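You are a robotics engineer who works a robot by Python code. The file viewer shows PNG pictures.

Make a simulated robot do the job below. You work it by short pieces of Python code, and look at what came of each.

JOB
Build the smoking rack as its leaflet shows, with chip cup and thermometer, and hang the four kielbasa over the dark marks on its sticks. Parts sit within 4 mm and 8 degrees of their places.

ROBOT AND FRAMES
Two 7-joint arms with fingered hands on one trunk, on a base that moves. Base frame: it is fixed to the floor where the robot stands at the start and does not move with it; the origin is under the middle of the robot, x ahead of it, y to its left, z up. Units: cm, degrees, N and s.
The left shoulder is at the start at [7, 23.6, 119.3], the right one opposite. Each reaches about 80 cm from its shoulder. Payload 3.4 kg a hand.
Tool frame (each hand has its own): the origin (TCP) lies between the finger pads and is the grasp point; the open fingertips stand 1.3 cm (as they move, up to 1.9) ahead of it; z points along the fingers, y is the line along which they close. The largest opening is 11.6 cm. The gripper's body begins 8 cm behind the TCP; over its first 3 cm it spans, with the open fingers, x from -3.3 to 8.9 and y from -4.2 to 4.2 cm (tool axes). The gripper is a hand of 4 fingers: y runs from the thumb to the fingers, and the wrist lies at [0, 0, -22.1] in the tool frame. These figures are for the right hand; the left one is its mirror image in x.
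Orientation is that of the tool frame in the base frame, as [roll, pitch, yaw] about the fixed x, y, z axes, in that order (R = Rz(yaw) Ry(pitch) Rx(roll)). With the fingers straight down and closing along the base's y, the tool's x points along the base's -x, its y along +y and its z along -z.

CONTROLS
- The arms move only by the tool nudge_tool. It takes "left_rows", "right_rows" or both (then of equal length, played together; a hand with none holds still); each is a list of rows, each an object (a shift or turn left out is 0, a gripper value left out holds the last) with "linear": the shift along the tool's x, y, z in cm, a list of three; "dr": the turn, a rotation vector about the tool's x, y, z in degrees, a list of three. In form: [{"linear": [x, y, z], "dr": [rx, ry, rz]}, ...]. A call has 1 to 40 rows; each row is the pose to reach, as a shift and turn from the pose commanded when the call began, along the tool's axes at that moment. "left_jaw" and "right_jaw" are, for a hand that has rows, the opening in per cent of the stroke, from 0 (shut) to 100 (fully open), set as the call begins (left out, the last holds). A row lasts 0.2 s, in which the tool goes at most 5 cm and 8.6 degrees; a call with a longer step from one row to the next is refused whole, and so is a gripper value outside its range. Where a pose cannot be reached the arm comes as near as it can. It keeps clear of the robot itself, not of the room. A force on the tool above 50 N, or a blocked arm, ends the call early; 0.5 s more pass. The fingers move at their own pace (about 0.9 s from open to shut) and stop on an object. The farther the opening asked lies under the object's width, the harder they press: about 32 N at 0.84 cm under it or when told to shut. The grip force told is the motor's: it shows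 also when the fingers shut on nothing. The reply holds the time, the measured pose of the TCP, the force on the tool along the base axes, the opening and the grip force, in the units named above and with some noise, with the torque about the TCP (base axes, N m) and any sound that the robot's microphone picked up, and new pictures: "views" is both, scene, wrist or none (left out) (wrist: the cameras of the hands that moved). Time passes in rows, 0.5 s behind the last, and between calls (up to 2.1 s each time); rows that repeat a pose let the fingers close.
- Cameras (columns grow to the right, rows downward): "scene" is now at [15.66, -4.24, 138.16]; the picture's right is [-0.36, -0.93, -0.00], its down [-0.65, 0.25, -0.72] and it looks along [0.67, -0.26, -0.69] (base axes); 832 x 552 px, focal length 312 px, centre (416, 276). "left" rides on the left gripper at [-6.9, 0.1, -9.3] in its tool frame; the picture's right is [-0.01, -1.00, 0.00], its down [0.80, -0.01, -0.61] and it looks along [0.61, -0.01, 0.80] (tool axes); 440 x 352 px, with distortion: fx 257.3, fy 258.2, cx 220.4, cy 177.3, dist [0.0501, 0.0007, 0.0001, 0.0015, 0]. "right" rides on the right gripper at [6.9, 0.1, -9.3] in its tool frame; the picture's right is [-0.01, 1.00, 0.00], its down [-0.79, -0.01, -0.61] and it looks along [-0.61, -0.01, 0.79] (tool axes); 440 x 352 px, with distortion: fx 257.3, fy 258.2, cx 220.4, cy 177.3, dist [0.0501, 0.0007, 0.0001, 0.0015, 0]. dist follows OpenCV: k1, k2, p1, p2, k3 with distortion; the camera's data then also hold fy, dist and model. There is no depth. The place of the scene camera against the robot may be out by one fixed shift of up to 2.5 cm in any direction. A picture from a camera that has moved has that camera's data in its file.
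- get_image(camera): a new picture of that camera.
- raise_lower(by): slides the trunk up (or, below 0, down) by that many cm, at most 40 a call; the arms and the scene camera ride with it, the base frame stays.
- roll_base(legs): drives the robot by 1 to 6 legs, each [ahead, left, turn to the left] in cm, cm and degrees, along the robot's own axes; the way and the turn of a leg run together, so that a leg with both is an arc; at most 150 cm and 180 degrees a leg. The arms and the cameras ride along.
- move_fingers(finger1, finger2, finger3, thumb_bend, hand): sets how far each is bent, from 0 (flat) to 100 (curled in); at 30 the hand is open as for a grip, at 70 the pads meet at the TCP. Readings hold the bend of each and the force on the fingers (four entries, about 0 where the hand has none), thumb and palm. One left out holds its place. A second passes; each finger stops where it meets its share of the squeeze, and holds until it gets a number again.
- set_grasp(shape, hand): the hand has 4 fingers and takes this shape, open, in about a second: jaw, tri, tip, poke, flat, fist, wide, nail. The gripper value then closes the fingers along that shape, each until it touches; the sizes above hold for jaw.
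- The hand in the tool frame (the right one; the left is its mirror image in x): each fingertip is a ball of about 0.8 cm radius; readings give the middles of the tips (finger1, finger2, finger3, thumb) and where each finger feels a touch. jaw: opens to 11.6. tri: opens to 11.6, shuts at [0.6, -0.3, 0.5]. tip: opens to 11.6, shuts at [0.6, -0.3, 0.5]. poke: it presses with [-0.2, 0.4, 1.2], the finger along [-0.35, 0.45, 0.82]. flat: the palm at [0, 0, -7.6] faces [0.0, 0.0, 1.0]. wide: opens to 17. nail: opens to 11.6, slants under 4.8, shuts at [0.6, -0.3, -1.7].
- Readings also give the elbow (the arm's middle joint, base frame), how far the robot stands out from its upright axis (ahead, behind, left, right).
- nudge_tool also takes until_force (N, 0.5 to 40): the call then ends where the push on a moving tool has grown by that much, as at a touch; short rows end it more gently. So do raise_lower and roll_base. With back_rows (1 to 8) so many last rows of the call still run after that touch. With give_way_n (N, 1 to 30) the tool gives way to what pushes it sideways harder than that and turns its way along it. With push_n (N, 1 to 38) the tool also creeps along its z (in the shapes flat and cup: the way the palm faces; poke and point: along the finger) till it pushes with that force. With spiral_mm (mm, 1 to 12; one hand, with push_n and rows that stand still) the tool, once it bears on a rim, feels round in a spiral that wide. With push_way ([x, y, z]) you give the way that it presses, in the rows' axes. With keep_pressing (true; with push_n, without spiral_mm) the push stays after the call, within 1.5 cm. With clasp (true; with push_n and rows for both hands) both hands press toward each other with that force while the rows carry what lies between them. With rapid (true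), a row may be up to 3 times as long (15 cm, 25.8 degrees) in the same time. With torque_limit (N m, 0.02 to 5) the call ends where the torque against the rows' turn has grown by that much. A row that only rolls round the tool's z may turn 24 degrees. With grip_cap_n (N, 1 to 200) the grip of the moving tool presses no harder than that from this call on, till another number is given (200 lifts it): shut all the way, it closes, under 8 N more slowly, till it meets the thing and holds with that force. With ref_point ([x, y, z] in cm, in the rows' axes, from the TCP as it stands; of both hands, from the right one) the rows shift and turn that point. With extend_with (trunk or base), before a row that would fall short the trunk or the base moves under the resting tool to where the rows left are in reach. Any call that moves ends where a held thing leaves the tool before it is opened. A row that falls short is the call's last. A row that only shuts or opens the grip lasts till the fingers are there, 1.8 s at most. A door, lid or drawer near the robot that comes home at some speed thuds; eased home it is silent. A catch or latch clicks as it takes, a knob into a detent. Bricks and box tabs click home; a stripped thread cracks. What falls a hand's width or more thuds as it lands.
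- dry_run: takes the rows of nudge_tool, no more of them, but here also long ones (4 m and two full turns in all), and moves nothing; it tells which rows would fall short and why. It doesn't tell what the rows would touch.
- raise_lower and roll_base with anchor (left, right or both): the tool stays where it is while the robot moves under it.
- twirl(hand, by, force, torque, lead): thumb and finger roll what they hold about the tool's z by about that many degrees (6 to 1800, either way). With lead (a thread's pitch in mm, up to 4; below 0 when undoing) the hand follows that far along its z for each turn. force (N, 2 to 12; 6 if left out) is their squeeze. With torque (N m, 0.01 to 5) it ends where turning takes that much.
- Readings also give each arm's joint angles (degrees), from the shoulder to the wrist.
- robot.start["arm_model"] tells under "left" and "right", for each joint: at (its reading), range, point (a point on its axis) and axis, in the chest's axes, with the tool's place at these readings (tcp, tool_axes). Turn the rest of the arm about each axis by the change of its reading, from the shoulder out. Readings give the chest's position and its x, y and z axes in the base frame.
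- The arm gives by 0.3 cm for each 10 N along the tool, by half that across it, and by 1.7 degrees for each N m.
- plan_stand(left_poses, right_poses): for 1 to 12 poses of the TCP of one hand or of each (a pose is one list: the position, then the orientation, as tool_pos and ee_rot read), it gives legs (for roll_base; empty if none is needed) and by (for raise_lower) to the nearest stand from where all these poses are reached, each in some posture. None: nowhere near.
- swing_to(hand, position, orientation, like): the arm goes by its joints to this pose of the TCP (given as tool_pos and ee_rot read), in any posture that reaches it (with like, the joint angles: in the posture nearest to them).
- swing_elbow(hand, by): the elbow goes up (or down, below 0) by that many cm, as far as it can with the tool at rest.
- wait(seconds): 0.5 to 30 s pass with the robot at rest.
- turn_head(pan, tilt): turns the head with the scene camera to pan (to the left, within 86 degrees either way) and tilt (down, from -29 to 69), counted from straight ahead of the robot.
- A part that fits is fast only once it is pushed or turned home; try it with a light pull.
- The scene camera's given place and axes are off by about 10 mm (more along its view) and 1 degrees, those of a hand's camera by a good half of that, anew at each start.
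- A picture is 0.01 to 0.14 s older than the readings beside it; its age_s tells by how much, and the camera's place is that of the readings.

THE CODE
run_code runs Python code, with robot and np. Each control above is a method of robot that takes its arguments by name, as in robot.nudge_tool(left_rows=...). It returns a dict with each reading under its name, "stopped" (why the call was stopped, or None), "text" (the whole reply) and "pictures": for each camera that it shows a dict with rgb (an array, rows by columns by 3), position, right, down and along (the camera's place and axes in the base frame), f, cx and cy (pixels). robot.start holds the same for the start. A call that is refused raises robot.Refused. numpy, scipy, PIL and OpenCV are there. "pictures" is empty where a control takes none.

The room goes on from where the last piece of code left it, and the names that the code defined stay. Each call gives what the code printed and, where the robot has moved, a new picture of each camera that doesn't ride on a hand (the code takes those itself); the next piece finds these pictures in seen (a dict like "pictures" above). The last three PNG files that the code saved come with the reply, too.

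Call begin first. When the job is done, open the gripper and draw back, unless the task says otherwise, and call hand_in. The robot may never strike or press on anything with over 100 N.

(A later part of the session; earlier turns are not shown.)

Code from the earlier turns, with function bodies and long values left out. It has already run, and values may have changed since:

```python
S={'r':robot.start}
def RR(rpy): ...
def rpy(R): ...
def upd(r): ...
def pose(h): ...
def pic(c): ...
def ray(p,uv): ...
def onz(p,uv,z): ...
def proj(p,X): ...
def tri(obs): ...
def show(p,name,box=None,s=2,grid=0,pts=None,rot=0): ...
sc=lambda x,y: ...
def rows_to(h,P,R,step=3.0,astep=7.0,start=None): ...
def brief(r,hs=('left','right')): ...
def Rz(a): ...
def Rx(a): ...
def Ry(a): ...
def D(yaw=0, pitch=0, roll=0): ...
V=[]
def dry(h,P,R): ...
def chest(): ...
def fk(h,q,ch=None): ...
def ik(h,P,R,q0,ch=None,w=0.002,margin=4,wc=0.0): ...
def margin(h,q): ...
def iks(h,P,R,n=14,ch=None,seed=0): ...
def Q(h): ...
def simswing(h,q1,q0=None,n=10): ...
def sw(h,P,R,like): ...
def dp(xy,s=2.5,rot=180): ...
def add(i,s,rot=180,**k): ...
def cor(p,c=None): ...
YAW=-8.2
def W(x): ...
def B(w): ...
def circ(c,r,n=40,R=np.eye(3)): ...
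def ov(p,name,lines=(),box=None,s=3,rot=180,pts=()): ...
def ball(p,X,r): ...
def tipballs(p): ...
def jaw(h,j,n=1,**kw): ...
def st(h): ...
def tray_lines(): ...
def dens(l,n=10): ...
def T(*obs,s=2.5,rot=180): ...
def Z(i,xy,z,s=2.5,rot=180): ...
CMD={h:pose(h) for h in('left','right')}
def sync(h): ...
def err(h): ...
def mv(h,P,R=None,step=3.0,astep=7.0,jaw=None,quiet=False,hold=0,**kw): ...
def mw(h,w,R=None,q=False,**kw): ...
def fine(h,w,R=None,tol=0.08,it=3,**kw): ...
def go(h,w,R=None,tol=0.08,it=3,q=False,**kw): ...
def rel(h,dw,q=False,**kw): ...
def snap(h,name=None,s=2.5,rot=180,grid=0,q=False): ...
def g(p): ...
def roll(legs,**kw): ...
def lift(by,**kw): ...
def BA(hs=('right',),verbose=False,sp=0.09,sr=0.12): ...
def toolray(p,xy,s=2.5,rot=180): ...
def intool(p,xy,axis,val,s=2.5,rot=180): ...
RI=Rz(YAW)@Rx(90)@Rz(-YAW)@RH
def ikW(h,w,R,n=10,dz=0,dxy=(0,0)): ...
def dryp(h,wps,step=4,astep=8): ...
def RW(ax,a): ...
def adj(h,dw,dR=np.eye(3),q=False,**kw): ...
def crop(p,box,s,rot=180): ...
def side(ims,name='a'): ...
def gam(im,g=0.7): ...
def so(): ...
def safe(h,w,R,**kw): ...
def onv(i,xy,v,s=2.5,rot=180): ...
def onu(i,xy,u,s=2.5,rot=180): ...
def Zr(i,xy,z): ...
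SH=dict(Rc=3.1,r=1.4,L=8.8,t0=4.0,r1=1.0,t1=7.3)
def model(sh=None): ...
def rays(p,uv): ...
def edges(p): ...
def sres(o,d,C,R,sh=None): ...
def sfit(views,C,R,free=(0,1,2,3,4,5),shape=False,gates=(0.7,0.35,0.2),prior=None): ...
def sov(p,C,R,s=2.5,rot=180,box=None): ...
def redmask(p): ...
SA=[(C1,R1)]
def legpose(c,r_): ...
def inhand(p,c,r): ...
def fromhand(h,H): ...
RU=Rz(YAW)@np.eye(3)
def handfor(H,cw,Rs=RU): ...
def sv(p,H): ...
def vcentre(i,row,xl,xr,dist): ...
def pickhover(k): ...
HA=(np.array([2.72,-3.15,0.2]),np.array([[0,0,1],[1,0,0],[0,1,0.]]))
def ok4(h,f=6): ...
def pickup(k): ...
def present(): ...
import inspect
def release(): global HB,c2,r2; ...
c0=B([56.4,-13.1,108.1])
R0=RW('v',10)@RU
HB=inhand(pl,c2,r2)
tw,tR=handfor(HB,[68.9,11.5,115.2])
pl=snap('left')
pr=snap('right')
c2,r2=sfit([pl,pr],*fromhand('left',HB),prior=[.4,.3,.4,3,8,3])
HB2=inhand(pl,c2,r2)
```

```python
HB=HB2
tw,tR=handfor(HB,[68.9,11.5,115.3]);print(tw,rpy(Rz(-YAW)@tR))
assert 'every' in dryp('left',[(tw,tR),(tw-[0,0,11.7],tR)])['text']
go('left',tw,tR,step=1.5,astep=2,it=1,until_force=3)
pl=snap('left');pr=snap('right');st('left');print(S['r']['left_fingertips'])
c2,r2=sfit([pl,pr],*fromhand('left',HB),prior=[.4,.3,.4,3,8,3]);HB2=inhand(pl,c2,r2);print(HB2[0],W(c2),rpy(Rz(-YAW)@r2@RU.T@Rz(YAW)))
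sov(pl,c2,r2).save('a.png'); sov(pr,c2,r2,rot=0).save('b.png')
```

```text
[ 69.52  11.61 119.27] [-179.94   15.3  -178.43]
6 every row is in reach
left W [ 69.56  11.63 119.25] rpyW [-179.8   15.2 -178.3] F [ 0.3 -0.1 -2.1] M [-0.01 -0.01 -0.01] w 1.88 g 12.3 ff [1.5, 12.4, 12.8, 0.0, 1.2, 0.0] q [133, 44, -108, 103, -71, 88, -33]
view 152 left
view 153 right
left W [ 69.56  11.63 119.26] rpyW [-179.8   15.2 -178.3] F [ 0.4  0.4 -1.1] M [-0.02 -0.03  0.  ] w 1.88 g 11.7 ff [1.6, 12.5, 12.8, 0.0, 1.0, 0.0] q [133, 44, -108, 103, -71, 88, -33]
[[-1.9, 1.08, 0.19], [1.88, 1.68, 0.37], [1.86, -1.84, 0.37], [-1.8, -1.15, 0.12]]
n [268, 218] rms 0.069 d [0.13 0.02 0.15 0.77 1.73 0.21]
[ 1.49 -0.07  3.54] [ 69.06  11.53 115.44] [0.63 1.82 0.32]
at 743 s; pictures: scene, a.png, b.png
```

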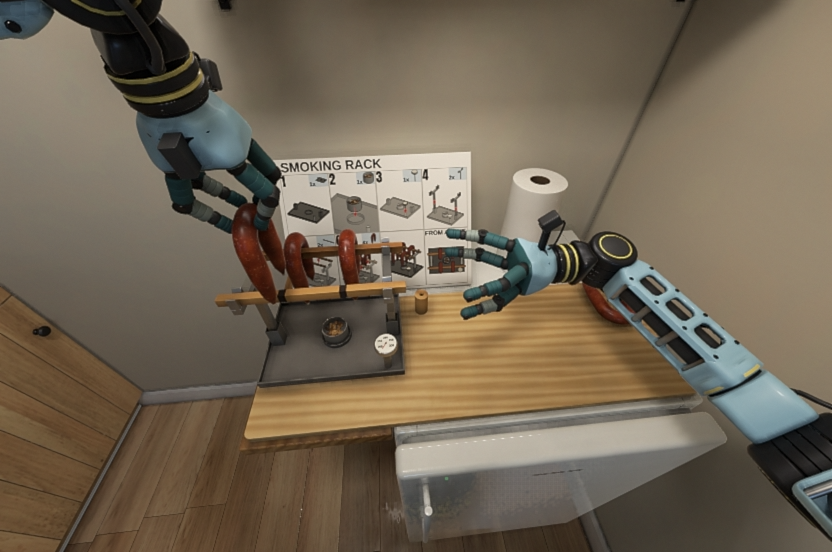

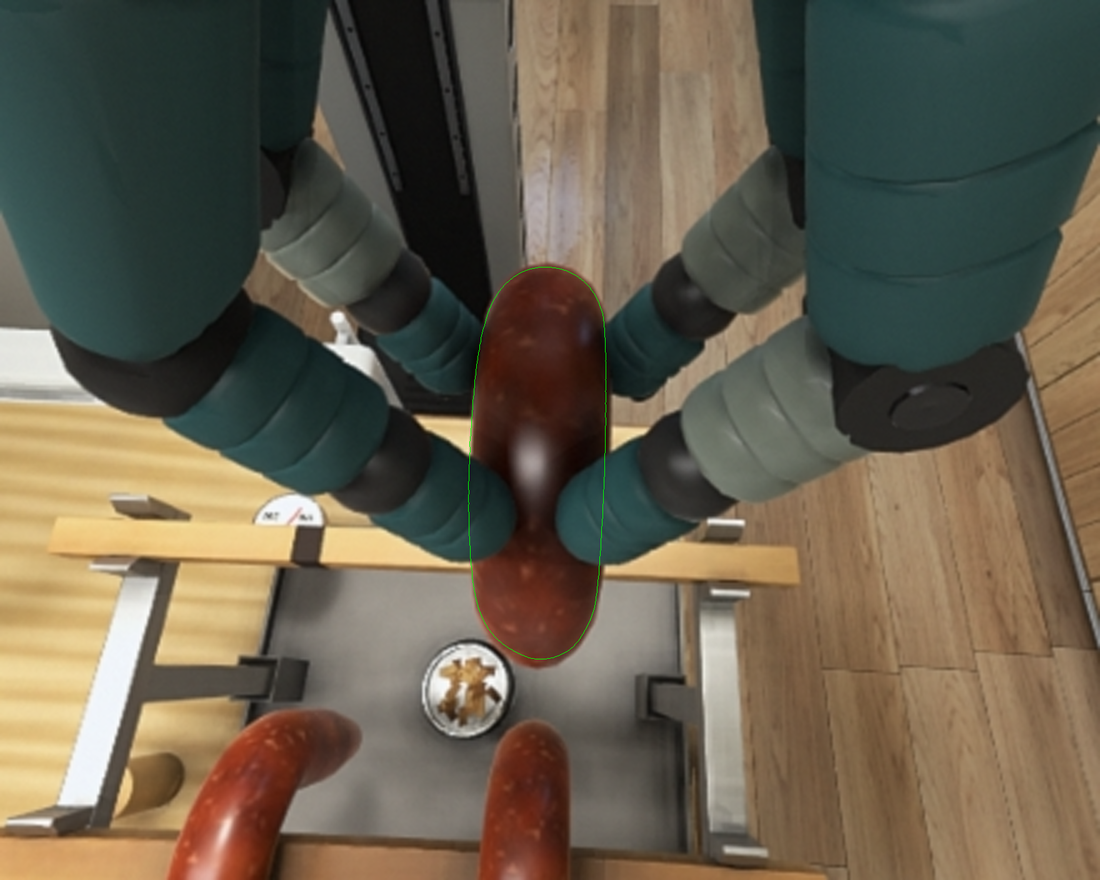

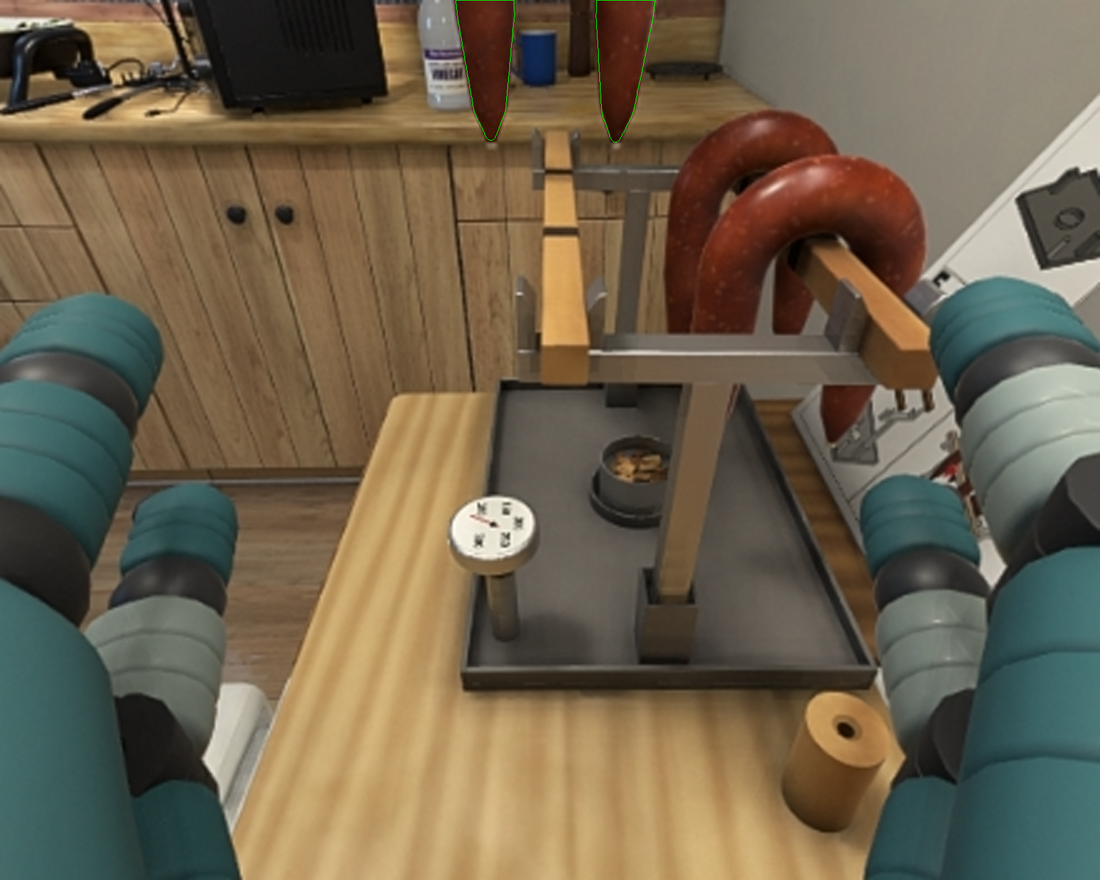

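```python
print(Z(152,(309,527),105.25),Z(152,(306,561),105.25),Z(152,(796,548),105.25),Z(152,(799,580),105.25),Z(152,(58,518),105.25),Z(152,(48,551),105.25),vcentre(152,420,471,610,11.8))
HB=HB2
tw,tR=handfor(HB,[69.0,11.5,105.8]);print(tw,rpy(Rz(-YAW)@tR))
mw('left',tw+[0,0,9.3],tR)
r=go('left',tw,tR,step=1.0,it=1,until_force=3)
pl=snap('left');pr=snap('right');st('left')
c2,r2=sfit([pl,pr],*fromhand('left',HB),prior=[.3,.3,.3,3,8,3]);HB2=inhand(pl,c2,r2);print(HB2[0],W(c2),rpy(Rz(-YAW)@r2@RU.T@Rz(YAW)))
show(pl,'a',s=2.5,rot=180); sov(pr,c2,r2,rot=0).save('b.png')
```

```text
[ 68.56   2.32 105.25] [ 69.86   2.46 105.25] [ 68.54  21.02 105.25] [ 69.73  21.01 105.25] [ 68.56  -7.15 105.25] [ 69.82  -7.08 105.25] [ 69.59  11.56 118.95]
[ 69.38  11.64 109.62] [-179.09   17.   -178.41]
left W [ 69.35  11.73 118.95] rpyW [-179.1   16.7 -178.1] F [ 0.8  0.1 -1. ] M [ 0.   -0.03 -0.04] w 1.87 g 12.0 ff [1.4, 12.5, 12.9, 0.1, 1.1, 0.1] q [133, 46, -108, 106, -72, 87, -32]
left W [ 69.35  11.66 109.55] rpyW [-179.1   16.7 -178.1] F [-0.6 -0.1 -1.2] M [ 0.03 -0.01  0.04] w 1.87 g 12.0 ff [1.3, 12.4, 12.7, 0.0, 1.0, 0.1] q [126, 49, -114, 114, -82, 76, -26]
view 154 left
view 155 right
left W [ 69.35  11.66 109.55] rpyW [-179.1   16.7 -178.1] F [-0.3 -0.7 -1.4] M [-0.02 -0.   -0.05] w 1.87 g 12.4 ff [1.2, 12.6, 12.8, 0.1, 1.0, 0.0] q [126, 49, -114, 114, -82, 76, -26]
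n [244, 359] rms 0.076 d [-0.09 -0.03  0.02  0.49  0.08 -0.46]
[ 1.56 -0.1   3.5 ] [ 68.86  11.49 105.75] [ 0.49  0.39 -0.14]
at 750 s; pictures: scene, a.png, b.png
```

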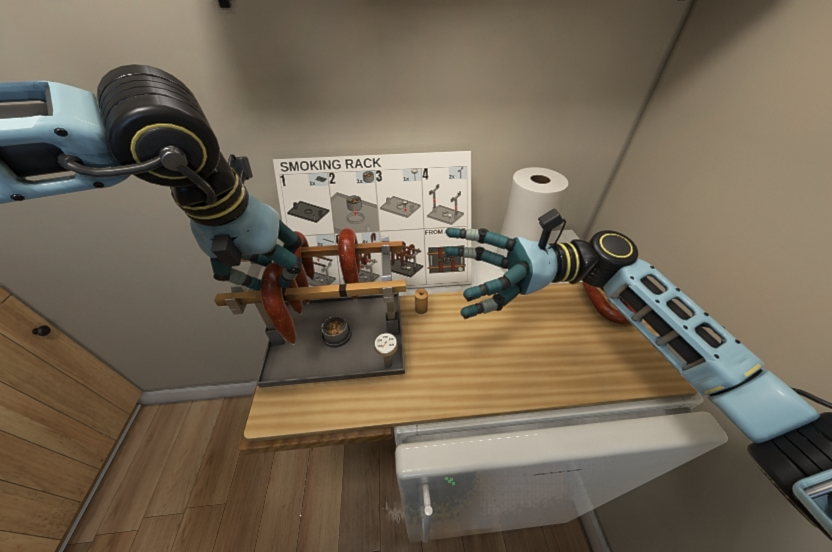

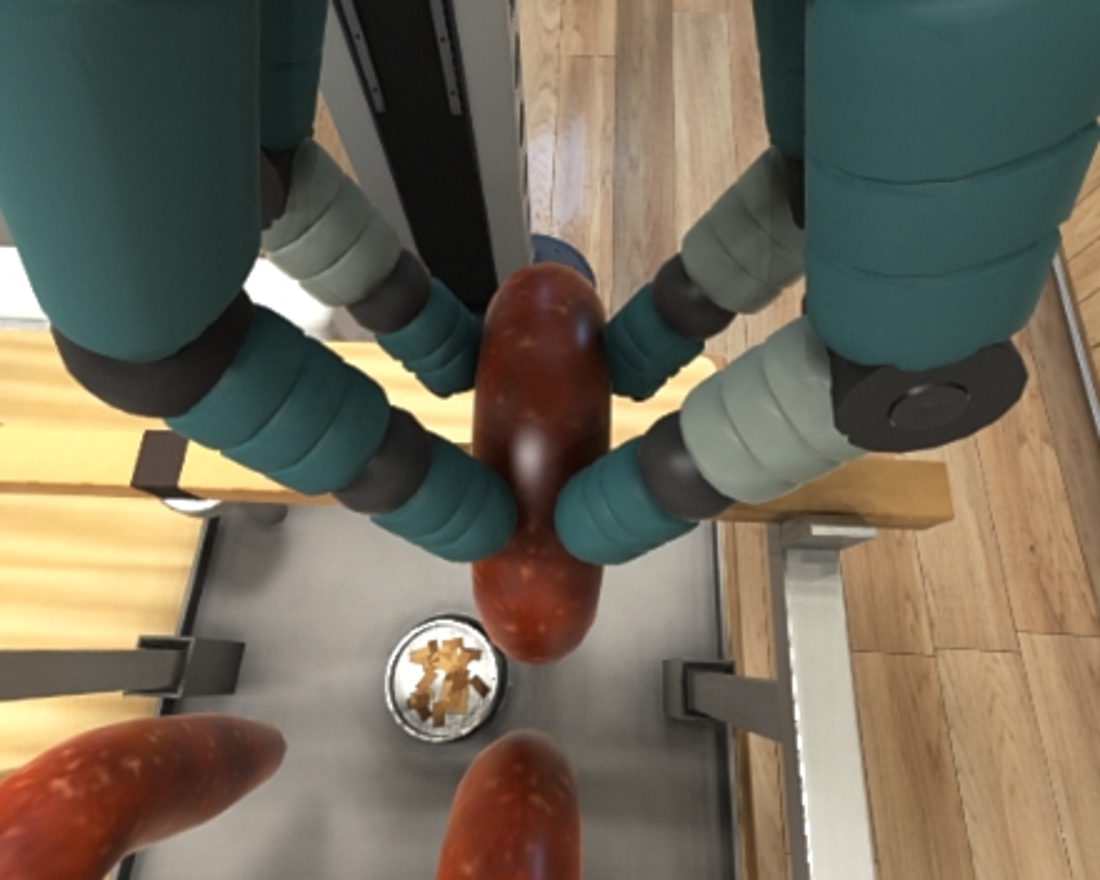

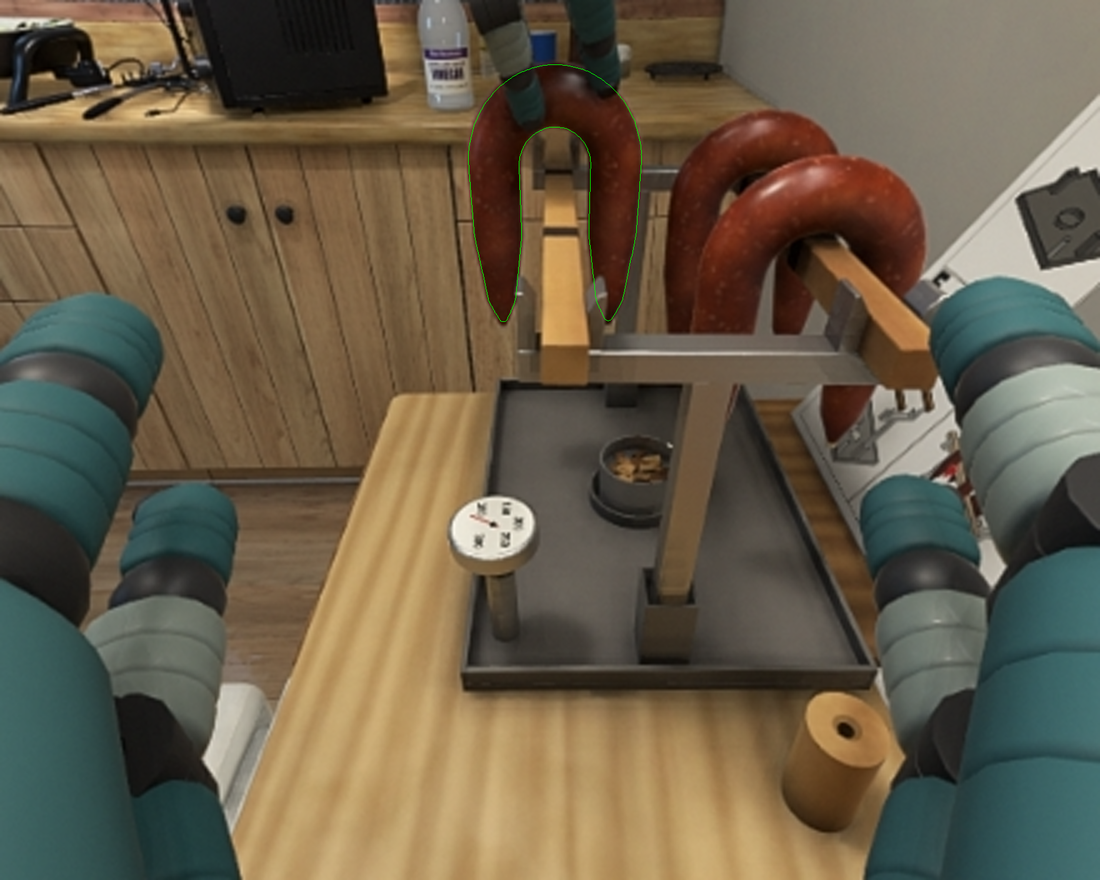

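```python
print(Z(154,(168,432),105.25),Z(154,(153,486),105.25),Z(154,(945,463),105.25),Z(154,(953,518),105.25),vcentre(154,420,472,611,11.8),vcentre(154,600,472,602,12.3))
```

```text
[ 68.48   2.15 105.25] [ 69.87   2.14 105.25] [ 68.57  21.01 105.25] [ 69.89  20.96 105.25] [ 69.43  11.55 109.28] [ 72.49  11.58 108.  ]
at 750 s; pictures: none, as the robot has not moved
```

```python
rel('left',[0.08,-0.15,-0.8],step=0.3,until_force=3)
r=rel('left',[0,0,-1.6],step=0.1,until_force=2.5);print(r['stopped'])
upd(robot.wait(seconds=1));st('left');print(W(fromhand('left',HB)[0]))
pl=snap('left','a');pr=snap('right');crop(pr,'b',(400,0,1000,450),rot=0) if 0 else show(pr,'b',s=2.5,rot=0)
```

```text
left W [ 69.54  11.69 108.86] rpyW [-179.1   16.7 -178.1] F [ 0.4  0.1 -1.8] M [ 0.01 -0.03  0.01] w 1.87 g 11.4 ff [1.3, 12.6, 12.9, 0.1, 1.0, 0.0] q [125, 48, -114, 114, -83, 75, -26]
RESYNC stopped in row 15 (left hand): the force on the tool changed by as much as was asked; the commanded pose now lies on the row's line, as far along as the tool got [-0.01  0.04  0.48 -0.01  0.4   0.32]
left W [ 69.58  11.58 107.64] rpyW [-179.1   16.6 -178.1] F [-0.9 -0.4 -0.2] M [ 0.02 -0.04 -0.02] w 1.88 g 11.7 ff [1.6, 13.0, 13.2, 0.0, 1.2, 0.0] q [124, 48, -115, 115, -84, 74, -25]
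stopped in row 15 (left hand): the force on the tool changed by as much as was asked; the commanded pose now lies on the row's line, as far along as the tool got
left W [ 69.58  11.58 107.65] rpyW [-179.1   16.7 -178.1] F [ 0.5 -0.8 -1.1] M [ 0.02 -0.02  0.02] w 1.88 g 12.2 ff [1.4, 12.9, 13.1, 0.0, 1.2, 0.1] q [124, 48, -115, 115, -84, 74, -25]
[ 69.18  11.44 103.83]
view 156 left
view 157 right
at 757 s; pictures: scene, a.png, b.png
```

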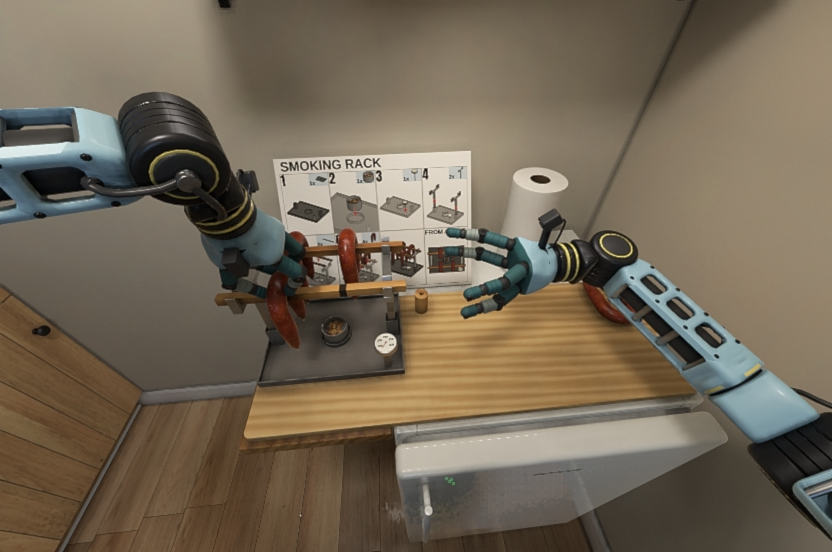

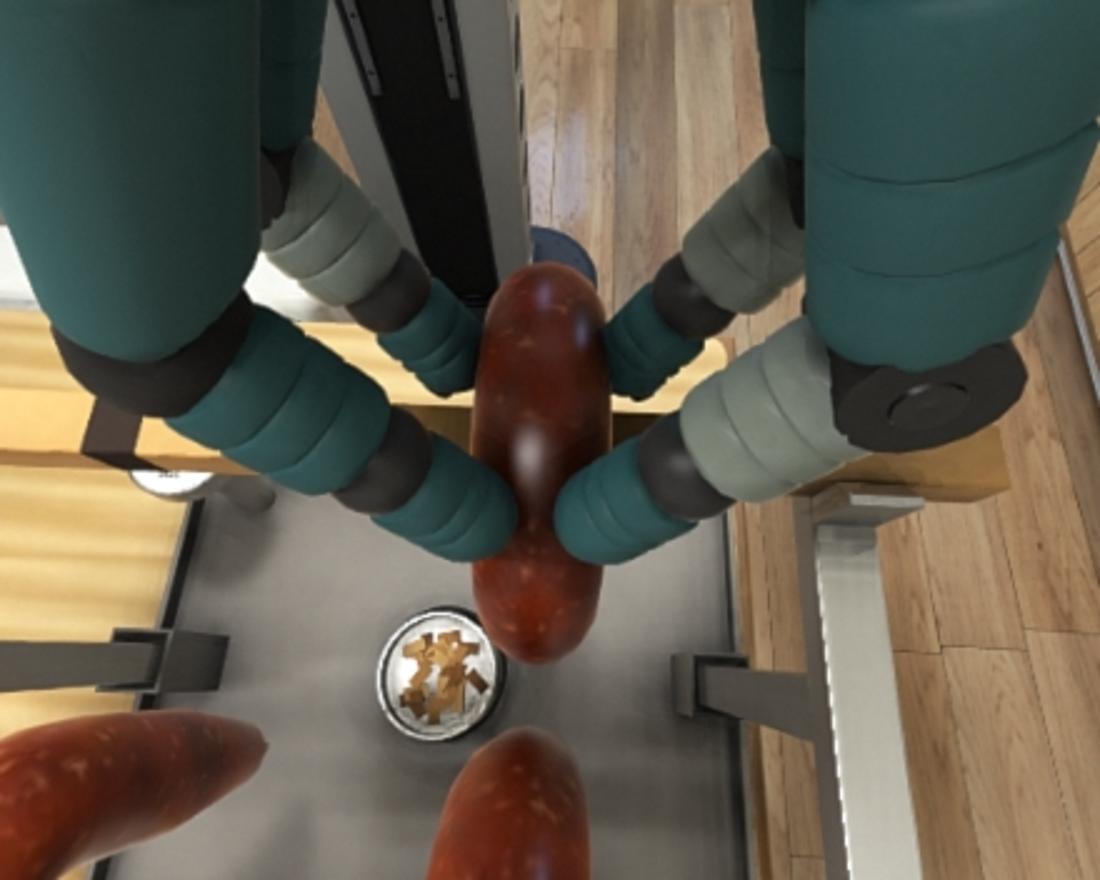

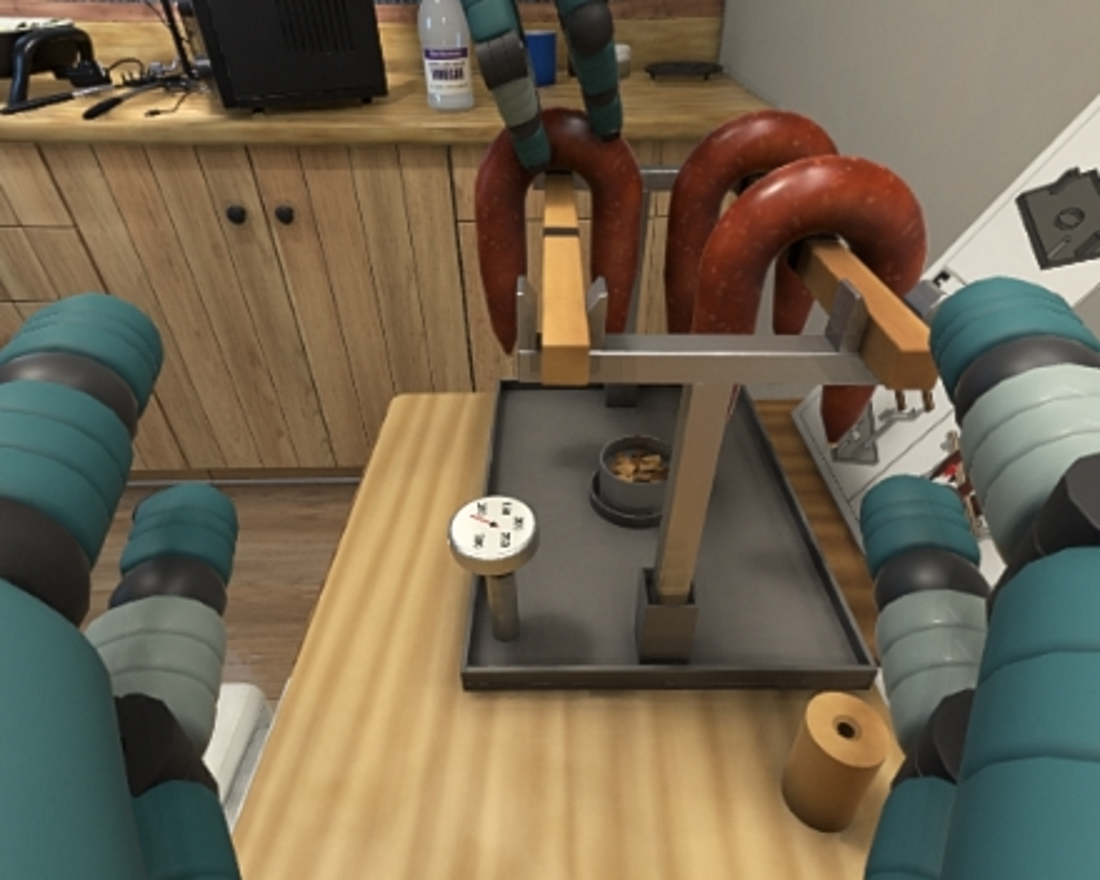

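```python
a=Z(156,(107,452),105.25);b=Z(156,(1009,488),105.25);s=vcentre(156,420,472,611,11.8);print(a,b,s,a[1]+(b[1]-a[1])*9/18.5)
rel('left',[0,-0.05,-0.12],hold=2)
upd(robot.wait(seconds=1));print(S['r']['left_mean force'])
c,r_=fromhand('left',HB)
jaw('left',34,5);upd(robot.wait(seconds=1));st('left')
rel('left',[0,0,2],step=0.4,until_force=3);rel('left',[0,0,5],step=1)
pl=snap('left','a');pr=snap('right','b',rot=0)
c,r_=sfit([pl,pr],c,r_,prior=[.4,.4,.2,4,4,4]);print(W(c),rpy(r_@RU.T))
```

```text
[ 69.76   2.2  105.25] [ 69.78  20.98 105.25] [ 69.52  11.5  107.39] 11.337872450041367
left W [ 69.38  11.6  107.68] rpyW [-179.1   16.7 -178.1] F [-0.2  0.4  2.1] M [0. 0. 0.] w 1.88 g 11.7 ff [2.0, 13.0, 13.3, 0.1, 1.4, 0.1] q [124, 48, -115, 115, -85, 74, -25]
[-0.59, 0.21, 2.74]
left W [ 69.41  11.59 107.73] rpyW [-179.1   16.7 -178.1] F [-0.7 -0.2  0.1] M [ 0.   -0.01  0.03] w 3.94 g 0.1 ff [0.0, 0.0, 0.1, 0.0, 0.0, 0.0] q [124, 48, -115, 115, -84, 74, -25]
left W [ 69.69  11.41 109.5 ] rpyW [-179.1   16.7 -178.1] F [ 0.5 -0.3 -0.9] M [-0.02 -0.    0.01] w 3.94 g 0.1 ff [0.0, 0.0, 0.0, 0.0, 0.1, 0.1] q [125, 48, -113, 114, -82, 77, -26]
left W [ 69.59  11.5  114.63] rpyW [-179.1   16.7 -178.1] F [-0.6  0.   0.4] M [-0.01  0.01  0.  ] w 3.94 g 0.0 ff [0.0, 0.0, 0.0, 0.1, 0.1, 0.1] q [128, 47, -109, 110, -77, 83, -29]
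view 158 left
view 159 right
n [240, 322] rms 0.048 d [ 0.03 -0.12  0.14 -0.26  0.3  -0.61]
[ 69.02  11.34 104.  ] [-0.17  0.64 -0.3 ]
at 767 s; pictures: scene, a.png, b.png
```

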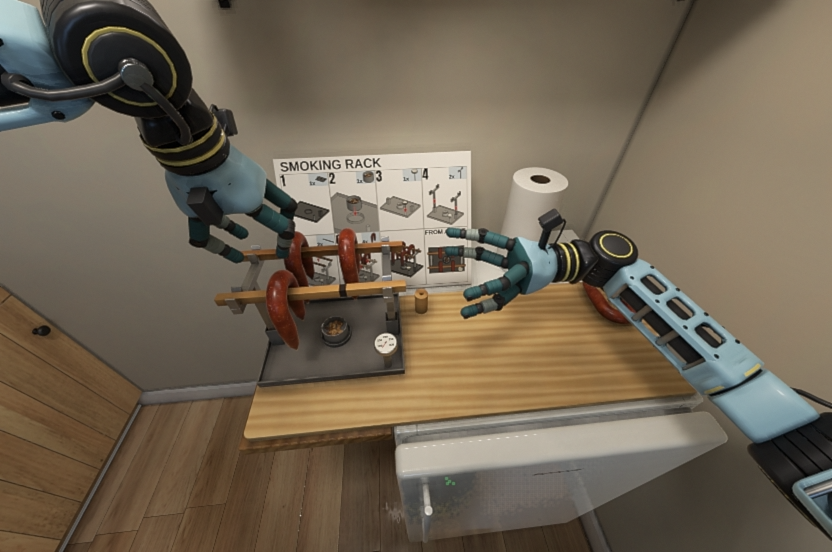

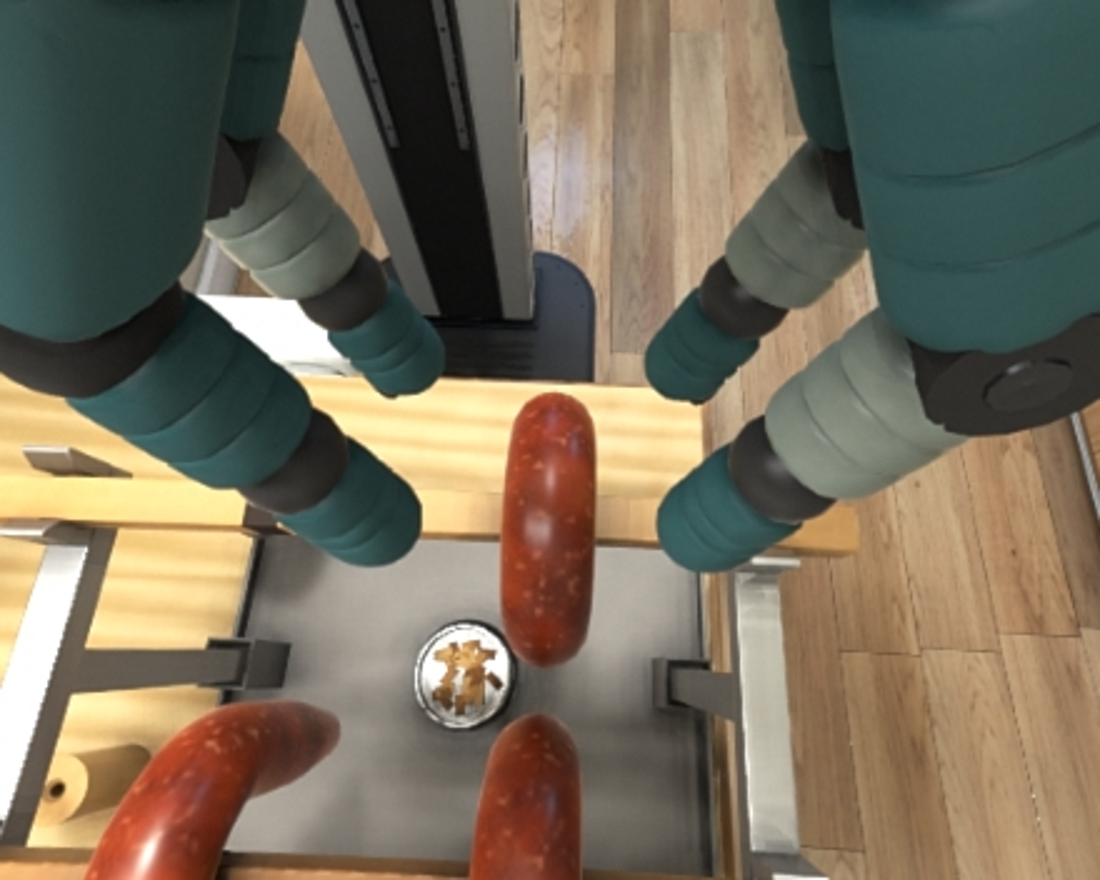

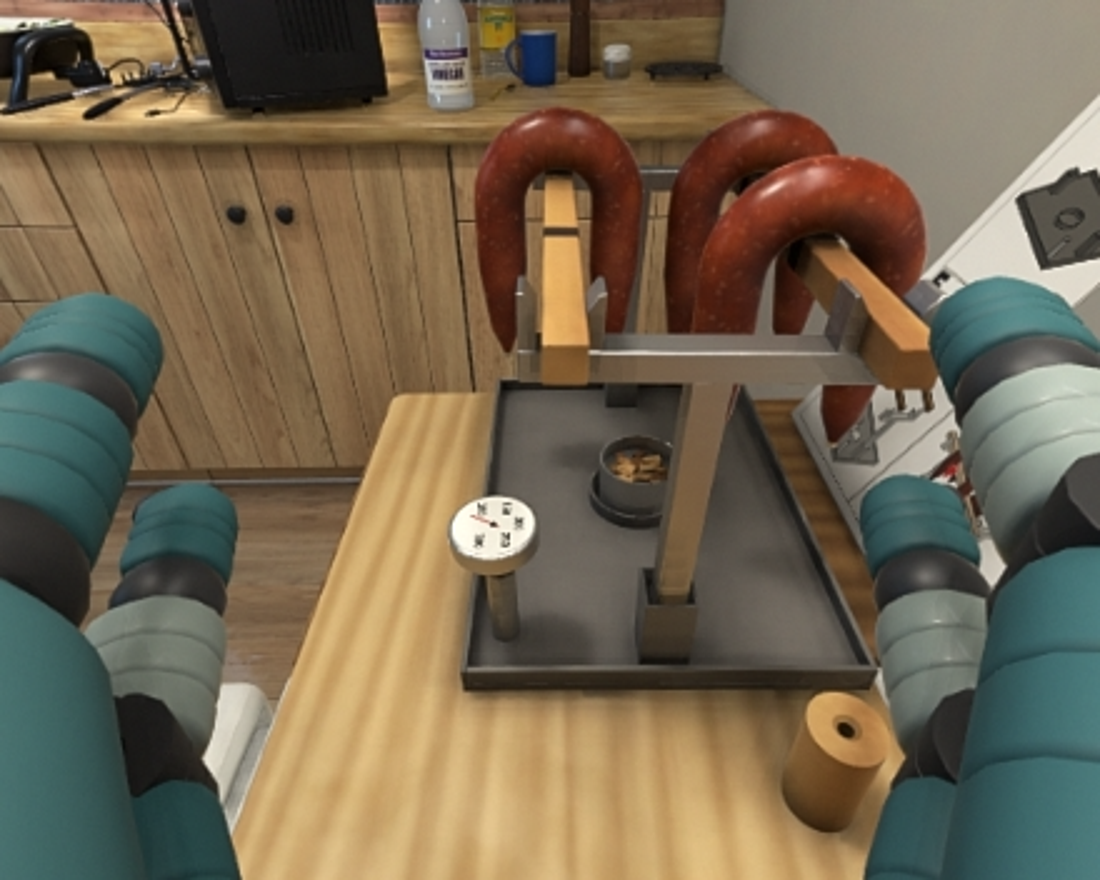

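```python
print(Z(158,(257,524),105.25),Z(158,(859,546),105.25),Z(158,(548,530),105.25))
safe('left',[66,11,118],D(0),jaw=40); safe('right',[68,-22,110],RI,jaw=32); safe('right',[66,-22,108],D(0),astep=8)
safe('right',[70,-36,103],D(0));so()
pickhover(3)
```

```text
[ 69.64   2.15 105.25] [ 69.58  20.88 105.25] [ 69.5   11.33 105.25]
3 every row is in reach
left W [ 65.82  11.01 118.16] rpyW [-179.8    0.6  179.8] F [-0.3  0.5  0.2] M [ 0.   -0.01  0.03] w 4.65 g 0.0 ff [0.1, 0.1, 0.0, 0.1, 0.0, 0.0] q [130, 42, -106, 99, -60, 96, -36]
2 every row is in reach
right W [ 68.01 -22.24 109.81] rpyW [-13.4 -89.6 -76.7] F [-0.3 -0.1 -0.6] M [0.03 0.01 0.01] w 3.78 g 0.1 ff [0.0, 0.0, 0.0, 0.0, 0.0, 0.0] q [24, 49, -18, 92, 140, -77, 11]
15 every row is in reach
right W [ 66.11 -22.26 107.95] rpyW [ 179.7   -0.2 -179.8] F [0.1 0.1 0.5] M [-0.01 -0.03 -0.01] w 3.8 g 0.1 ff [0.1, 0.0, 0.0, 0.1, 0.1, 0.1] q [83, 44, -67, 106, 91, -108, -28]
4 every row is in reach
right W [ 70.2  -36.27 102.77] rpyW [ 179.5   -0.3 -179.8] F [-0.   0.2  0.7] M [ 0.05 -0.01  0.  ] w 3.8 g 0.1 ff [0.0, 0.0, 0.0, 0.1, 0.1, 0.0] q [76, 59, -66, 97, 85, -102, -54]
out [54.1, 26.3, 46.9, 53.0] elbowR [ 44.06 -51.4  119.06] elbowL [ 45.73  34.48 135.3 ]
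4 every row is in reach
right W [ 74.26 -48.91  98.59] rpyW [ 179.5   -0.3 -179.9] F [ 0.3 -0.3  0.6] M [-0.01  0.03 -0.02] w 3.8 g 0.0 ff [0.0, 0.0, 0.0, 0.0, 0.0, 0.0] q [74, 59, -66, 72, 80, -96, -80]
view 160 right
n [548] rms 0.038 d [-0.09  0.14  0.    0.   -0.    0.19]
[ 74.56 -51.88  88.05]
3 every row is in reach
right W [ 77.25 -48.9   91.34] rpyW [-179.9    0.1 -179.8] F [0.7 0.1 0. ] M [-0.    0.02 -0.04] w 3.8 g 0.1 ff [0.1, 0.0, 0.0, 0.0, 0.1, 0.0] q [69, 51, -68, 58, 76, -87, -85]
out [60.1, 26.3, 46.9, 50.2] elbowR [ 46.4  -48.91 115.7 ] elbowL [ 45.73  34.48 135.3 ]
view 161 right
n [753] rms 0.035 d [ 0.   -0.14 -0.    0.    0.   -0.2 ]
[ 74.56 -52.02  88.05]
at 783 s; pictures: scene, a.png
```

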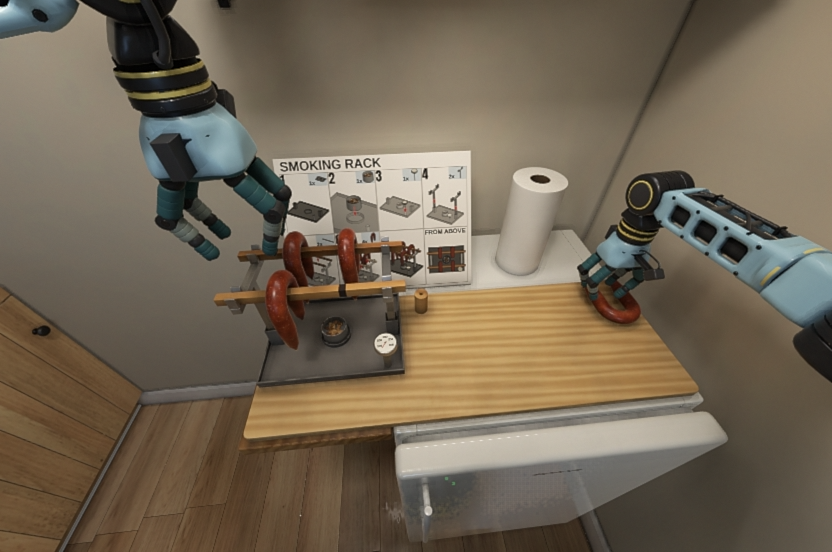

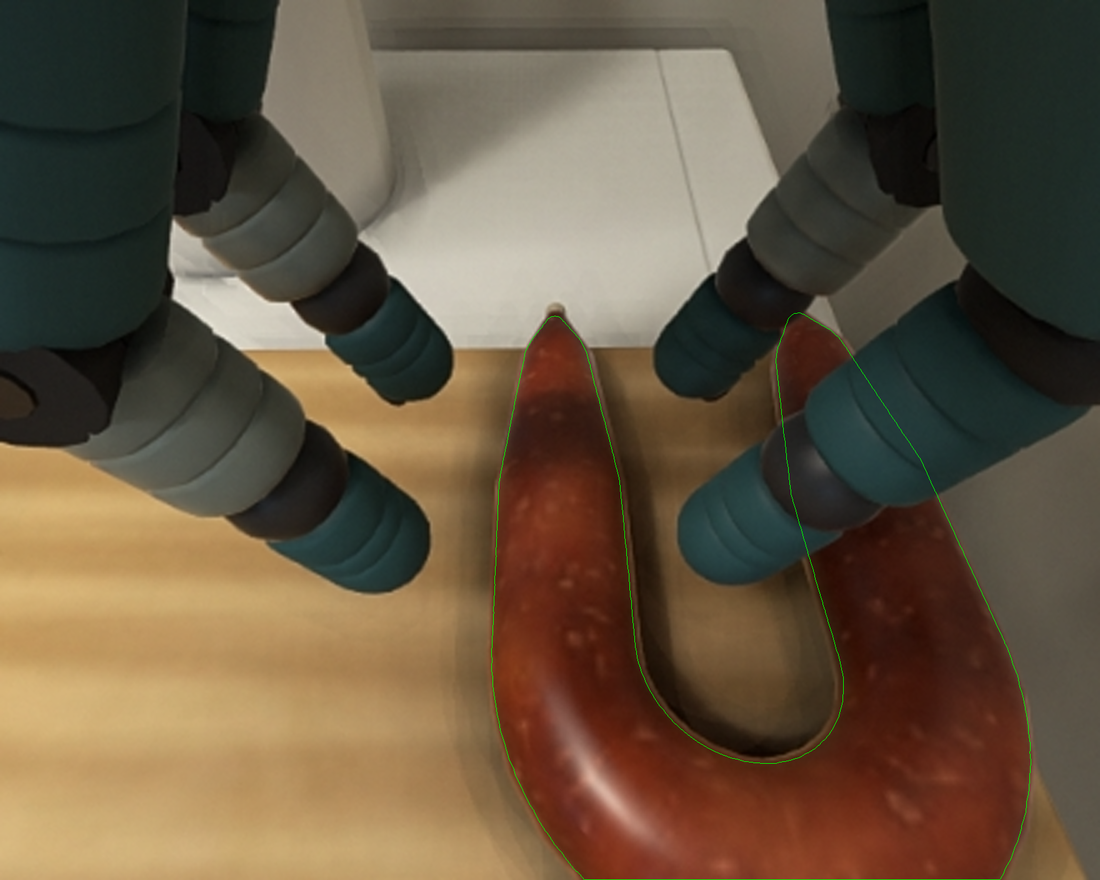

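```python
pickup(3);H=present()
pr=V[-1];pl=V[-2]
c,r_=fromhand('right',HA)
c2,r2=sfit([pl,pr,V[-3]],c,r_,prior=[.4,.4,.4,3,3,3]);print('in left',inhand(pl,c2,r2)[0],'in right',inhand(pr,c2,r2)[0],W(c2),rpy(r2@RU.T))
sov(pl,c2,r2).save('b.png');sov(pr,c2,r2).save('c.png')
```

```text
RESYNC stopped in row 8 (right hand): the force on the tool changed by as much as was asked; the commanded pose now lies on the row's line, as far along as the tool got [ 0.19 -0.2  -0.2   0.6  -0.1   0.15]
right W [ 77.4  -49.12  88.05] rpyW [ 179.4    0.1 -179.9] F [-0.3 -0.3  1.3] M [ 0.   -0.03 -0.02] w 3.79 g 0.0 ff [0.1, 0.1, 0.6, 0.0, 0.2, 0.1] q [68, 49, -71, 54, 78, -82, -87]
Traceback (most recent call last):
  File "code123", line 1, in <module>
    pickup(3);H=present()
    ~~~~~~^^^
  File "code102", line 6, in pickup
    r=go('right',[g_[0],g_[1],88.25],D(yw),step=0.6,until_force=3,it=1);assert not r['stopped']
                                                                               ^^^^^^^^^^^^^^^^
AssertionError
at 786 s; pictures: scene
```

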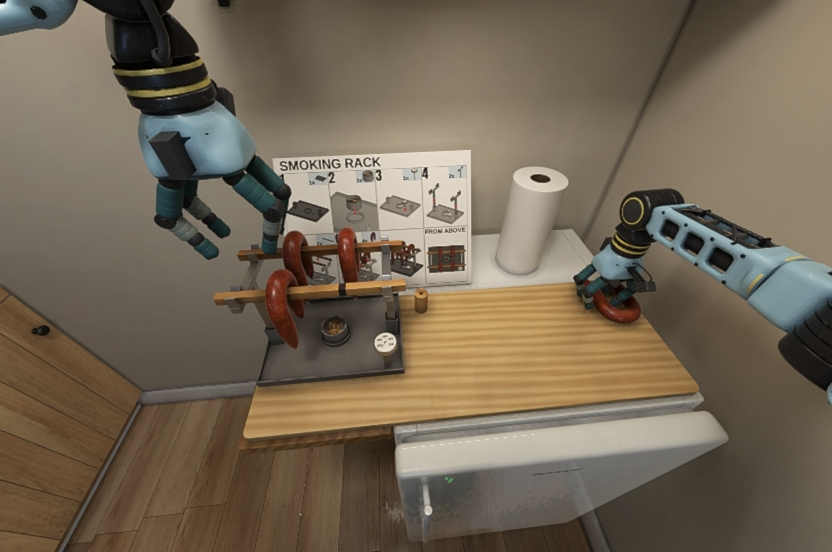

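```python
print(S['r'].get('right_touch'),W(CMD['right'][0]))
p=snap('right');c,r_=sfit([p],*SA[3],free=(0,1,5));print(W(c),legpose(c,r_),inhand(p,c,r_)[0]);sov(p,c,r_).save('a.png');st('right')
```

```text
[None, None, [-1.82, -2.87, 1.41], None] [ 77.4  -49.12  88.05]
view 162 right
n [614] rms 0.078 d [ 0.05  0.1   0.    0.   -0.    0.57]
[ 74.61 -51.92  88.05] (array([ 77.23, -48.8 ,  88.05]), np.float64(0.5195219347347144)) [ 2.79 -2.8  -0.02]
right W [ 77.4  -49.12  88.06] rpyW [ 179.4    0.1 -179.9] F [-0.2 -0.2  0.2] M [-0.05  0.   -0.03] w 3.79 g 0.0 ff [0.1, 0.0, 0.4, 0.0, 0.0, 0.1] q [68, 49, -71, 54, 78, -82, -87]
at 786 s; pictures: scene, a.png
```

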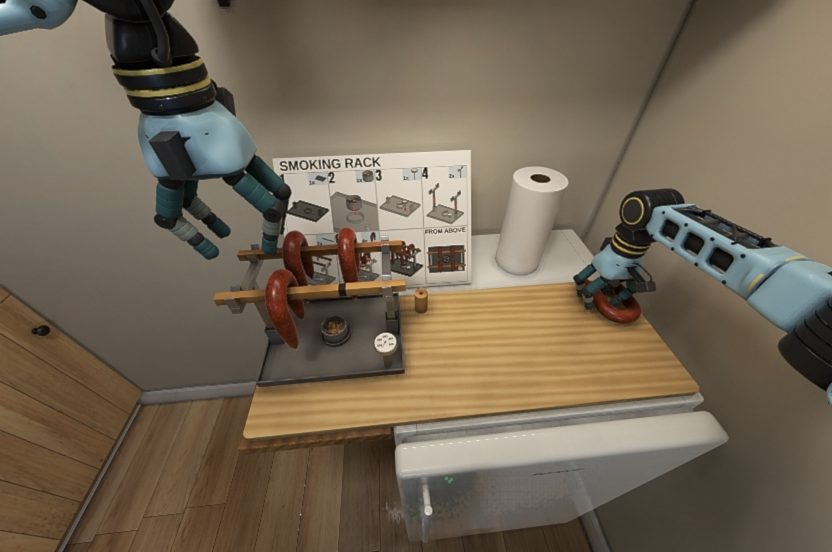

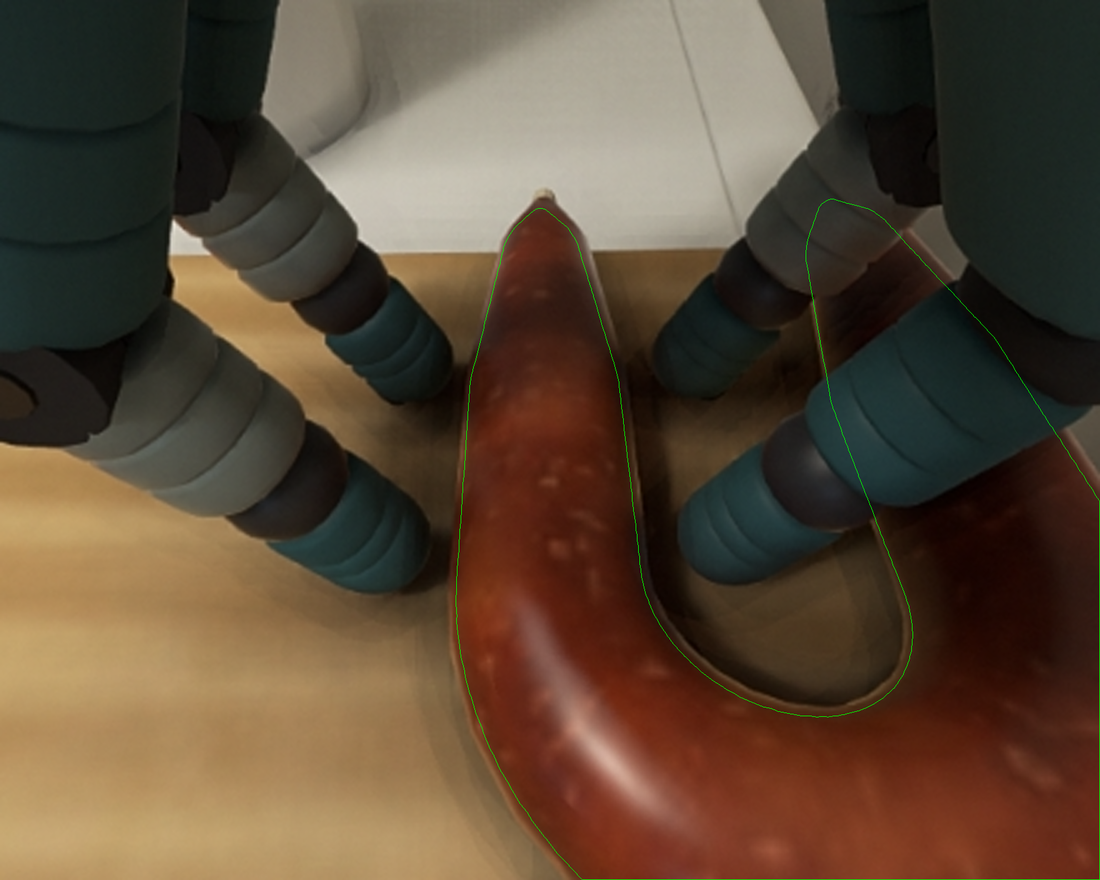

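```python
adj('right',[-0.1,0.25,0.22],RW('u',0.4),hold=2)
jaw('right',0,1,grip_cap_n=12);upd(robot.wait(seconds=1));st('right');print(S['r'].get('right_touch'));assert ok4('right')
rel('right',[0,0,3],step=0.6)
p=snap('right');sov(p,*fromhand('right',HA)).save('a.png');assert ok4('right')
H=present()
pr=V[-1];pl=V[-2]
c,r_=fromhand('right',HA)
c2,r2=sfit([pl,pr,V[-3]],c,r_,prior=[.4,.4,.4,3,3,3]);print('in left',inhand(pl,c2,r2)[0],'in right',inhand(pr,c2,r2)[0],W(c2),rpy(r2@RU.T))
sov(pl,c2,r2).save('b.png');sov(pr,c2,r2).save('c.png')
```

```text
right W [ 77.17 -48.67  88.18] rpyW [ 179.1    0.1 -179.8] F [ 0.5  0.9 -0.9] M [-0.03 -0.   -0.02] w 3.73 g 0.0 ff [0.0, 0.1, 0.0, 0.0, 0.0, 0.1] q [68, 49, -71, 55, 78, -83, -86]
right W [ 77.29 -48.77  88.07] rpyW [ 179.     0.1 -179.8] F [-0.4  0.7 -0.1] M [0.04 0.03 0.  ] w 2.35 g 12.1 ff [9.9, 9.5, 9.5, 0.0, 10.1, 0.0] q [68, 49, -71, 55, 78, -83, -86]
[[1.89, 1.23, 0.41], [-1.95, 1.24, 0.38], [-1.86, -1.37, 0.45], [1.81, -1.23, 0.36]]
right W [ 77.28 -48.75  91.29] rpyW [ 178.9    0.1 -180. ] F [-0.   0.3 -1.7] M [ 0.03 -0.02  0.02] w 2.35 g 11.7 ff [9.8, 9.8, 9.7, 0.1, 9.8, 0.0] q [70, 51, -70, 58, 78, -87, -86]
view 163 right
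3 every row is in reach
right W [ 71.82 -48.47  97.76] rpyW [ 179.9   -0.1 -179.9] F [ 0.1 -0.2 -1.4] M [ 0.06 -0.01  0.03] w 2.35 g 12.2 ff [9.7, 9.8, 9.7, 0.1, 9.8, 0.1] q [71, 65, -66, 81, 81, -95, -76]
8 every row is in reach
right W [ 64.93 -21.7  103.86] rpyW [-180.    -0.2 -179.9] F [-0.9  0.6  0.3] M [ 0.07  0.02 -0.01] w 2.53 g 11.5 ff [9.9, 10.2, 9.8, 0.0, 10.5, 0.1] q [80, 46, -71, 111, 88, -104, -26]
24 every row is in reach
right W [ 61.81 -17.85 107.05] rpyW [179.9   0.   90.3] F [-0.4  0.1 -1.9] M [-0.03 -0.09  0.03] w 2.53 g 11.4 ff [9.7, 10.6, 9.6, 0.0, 10.5, 0.0] q [85, 40, -71, 114, 93, -106, 73]
right W [ 60.47 -12.84 106.04] rpyW [  60.8  -89.9 -150.7] F [ 0.7 -0.8 -1.1] M [-0.01 -0.04  0.01] w 2.41 g 12.3 ff [8.5, 10.6, 9.6, 0.0, 9.5, 0.0] q [23, 62, -42, 114, 153, -50, -4]
out [54.0, 26.3, 46.8, 54.6] elbowR [ 35.78 -52.75 109.21] elbowL [ 45.87  34.11 135.08]
C [ 57.31 -12.64 108.76]
left W [ 57.28   4.99 118.99] rpyW [-179.9    0.6  179.7] F [-0.9  0.3 -0.3] M [0.   0.   0.01] w 4.65 g 0.1 ff [0.0, 0.0, 0.0, 0.1, 0.0, 0.0] q [135, 39, -101, 112, -52, 94, -19]
left W [ 56.9  -12.5  117.79] rpyW [179.9   0.4 179.8] F [-0.4  0.6  0.4] M [-0.03  0.01  0.01] w 4.65 g 0.0 ff [0.0, 0.0, 0.0, 0.0, 0.0, 0.0] q [131, 5, -98, 88, -49, 88, -10]
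left W [ 57.2  -12.77 115.23] rpyW [-180.    -0.1  179.8] F [ 0.1 -0.3  0.4] M [0.02 0.01 0.05] w 4.65 g 0.0 ff [0.1, 0.0, 0.0, 0.0, 0.0, 0.0] q [129, 4, -100, 90, -51, 85, -10]
view 164 left
n [258] rms 0.088 d [ 0.13 -0.34  0.   -0.    0.   -0.  ]
C seen [ 57.45 -12.99 108.76]
left W [ 57.33 -12.95 111.61] rpyW [179.9   0.4 179.8] F [-0.4 -0.6 -0.2] M [-0.01  0.01  0.02] w 4.65 g 0.1 ff [0.1, 0.0, 0.0, 0.0, 0.0, 0.1] q [126, 4, -102, 93, -54, 80, -8]
view 165 left
n [320] rms 0.074 d [ 0.47 -0.12 -0.    0.    0.   -0.  ]
in left [-0.38  0.11  2.83]
view 166 right
n [322, 617, 255] rms 0.09 d [-0.06  0.   -0.16  2.9   1.39 -3.19]
in left [0.16 0.24 3.  ] in right [ 2.56 -3.21  0.2 ] [ 57.25 -12.72 108.65] [ 3.14  1.   -3.07]
at 813 s; pictures: scene, a.png, b.png, c.png
```

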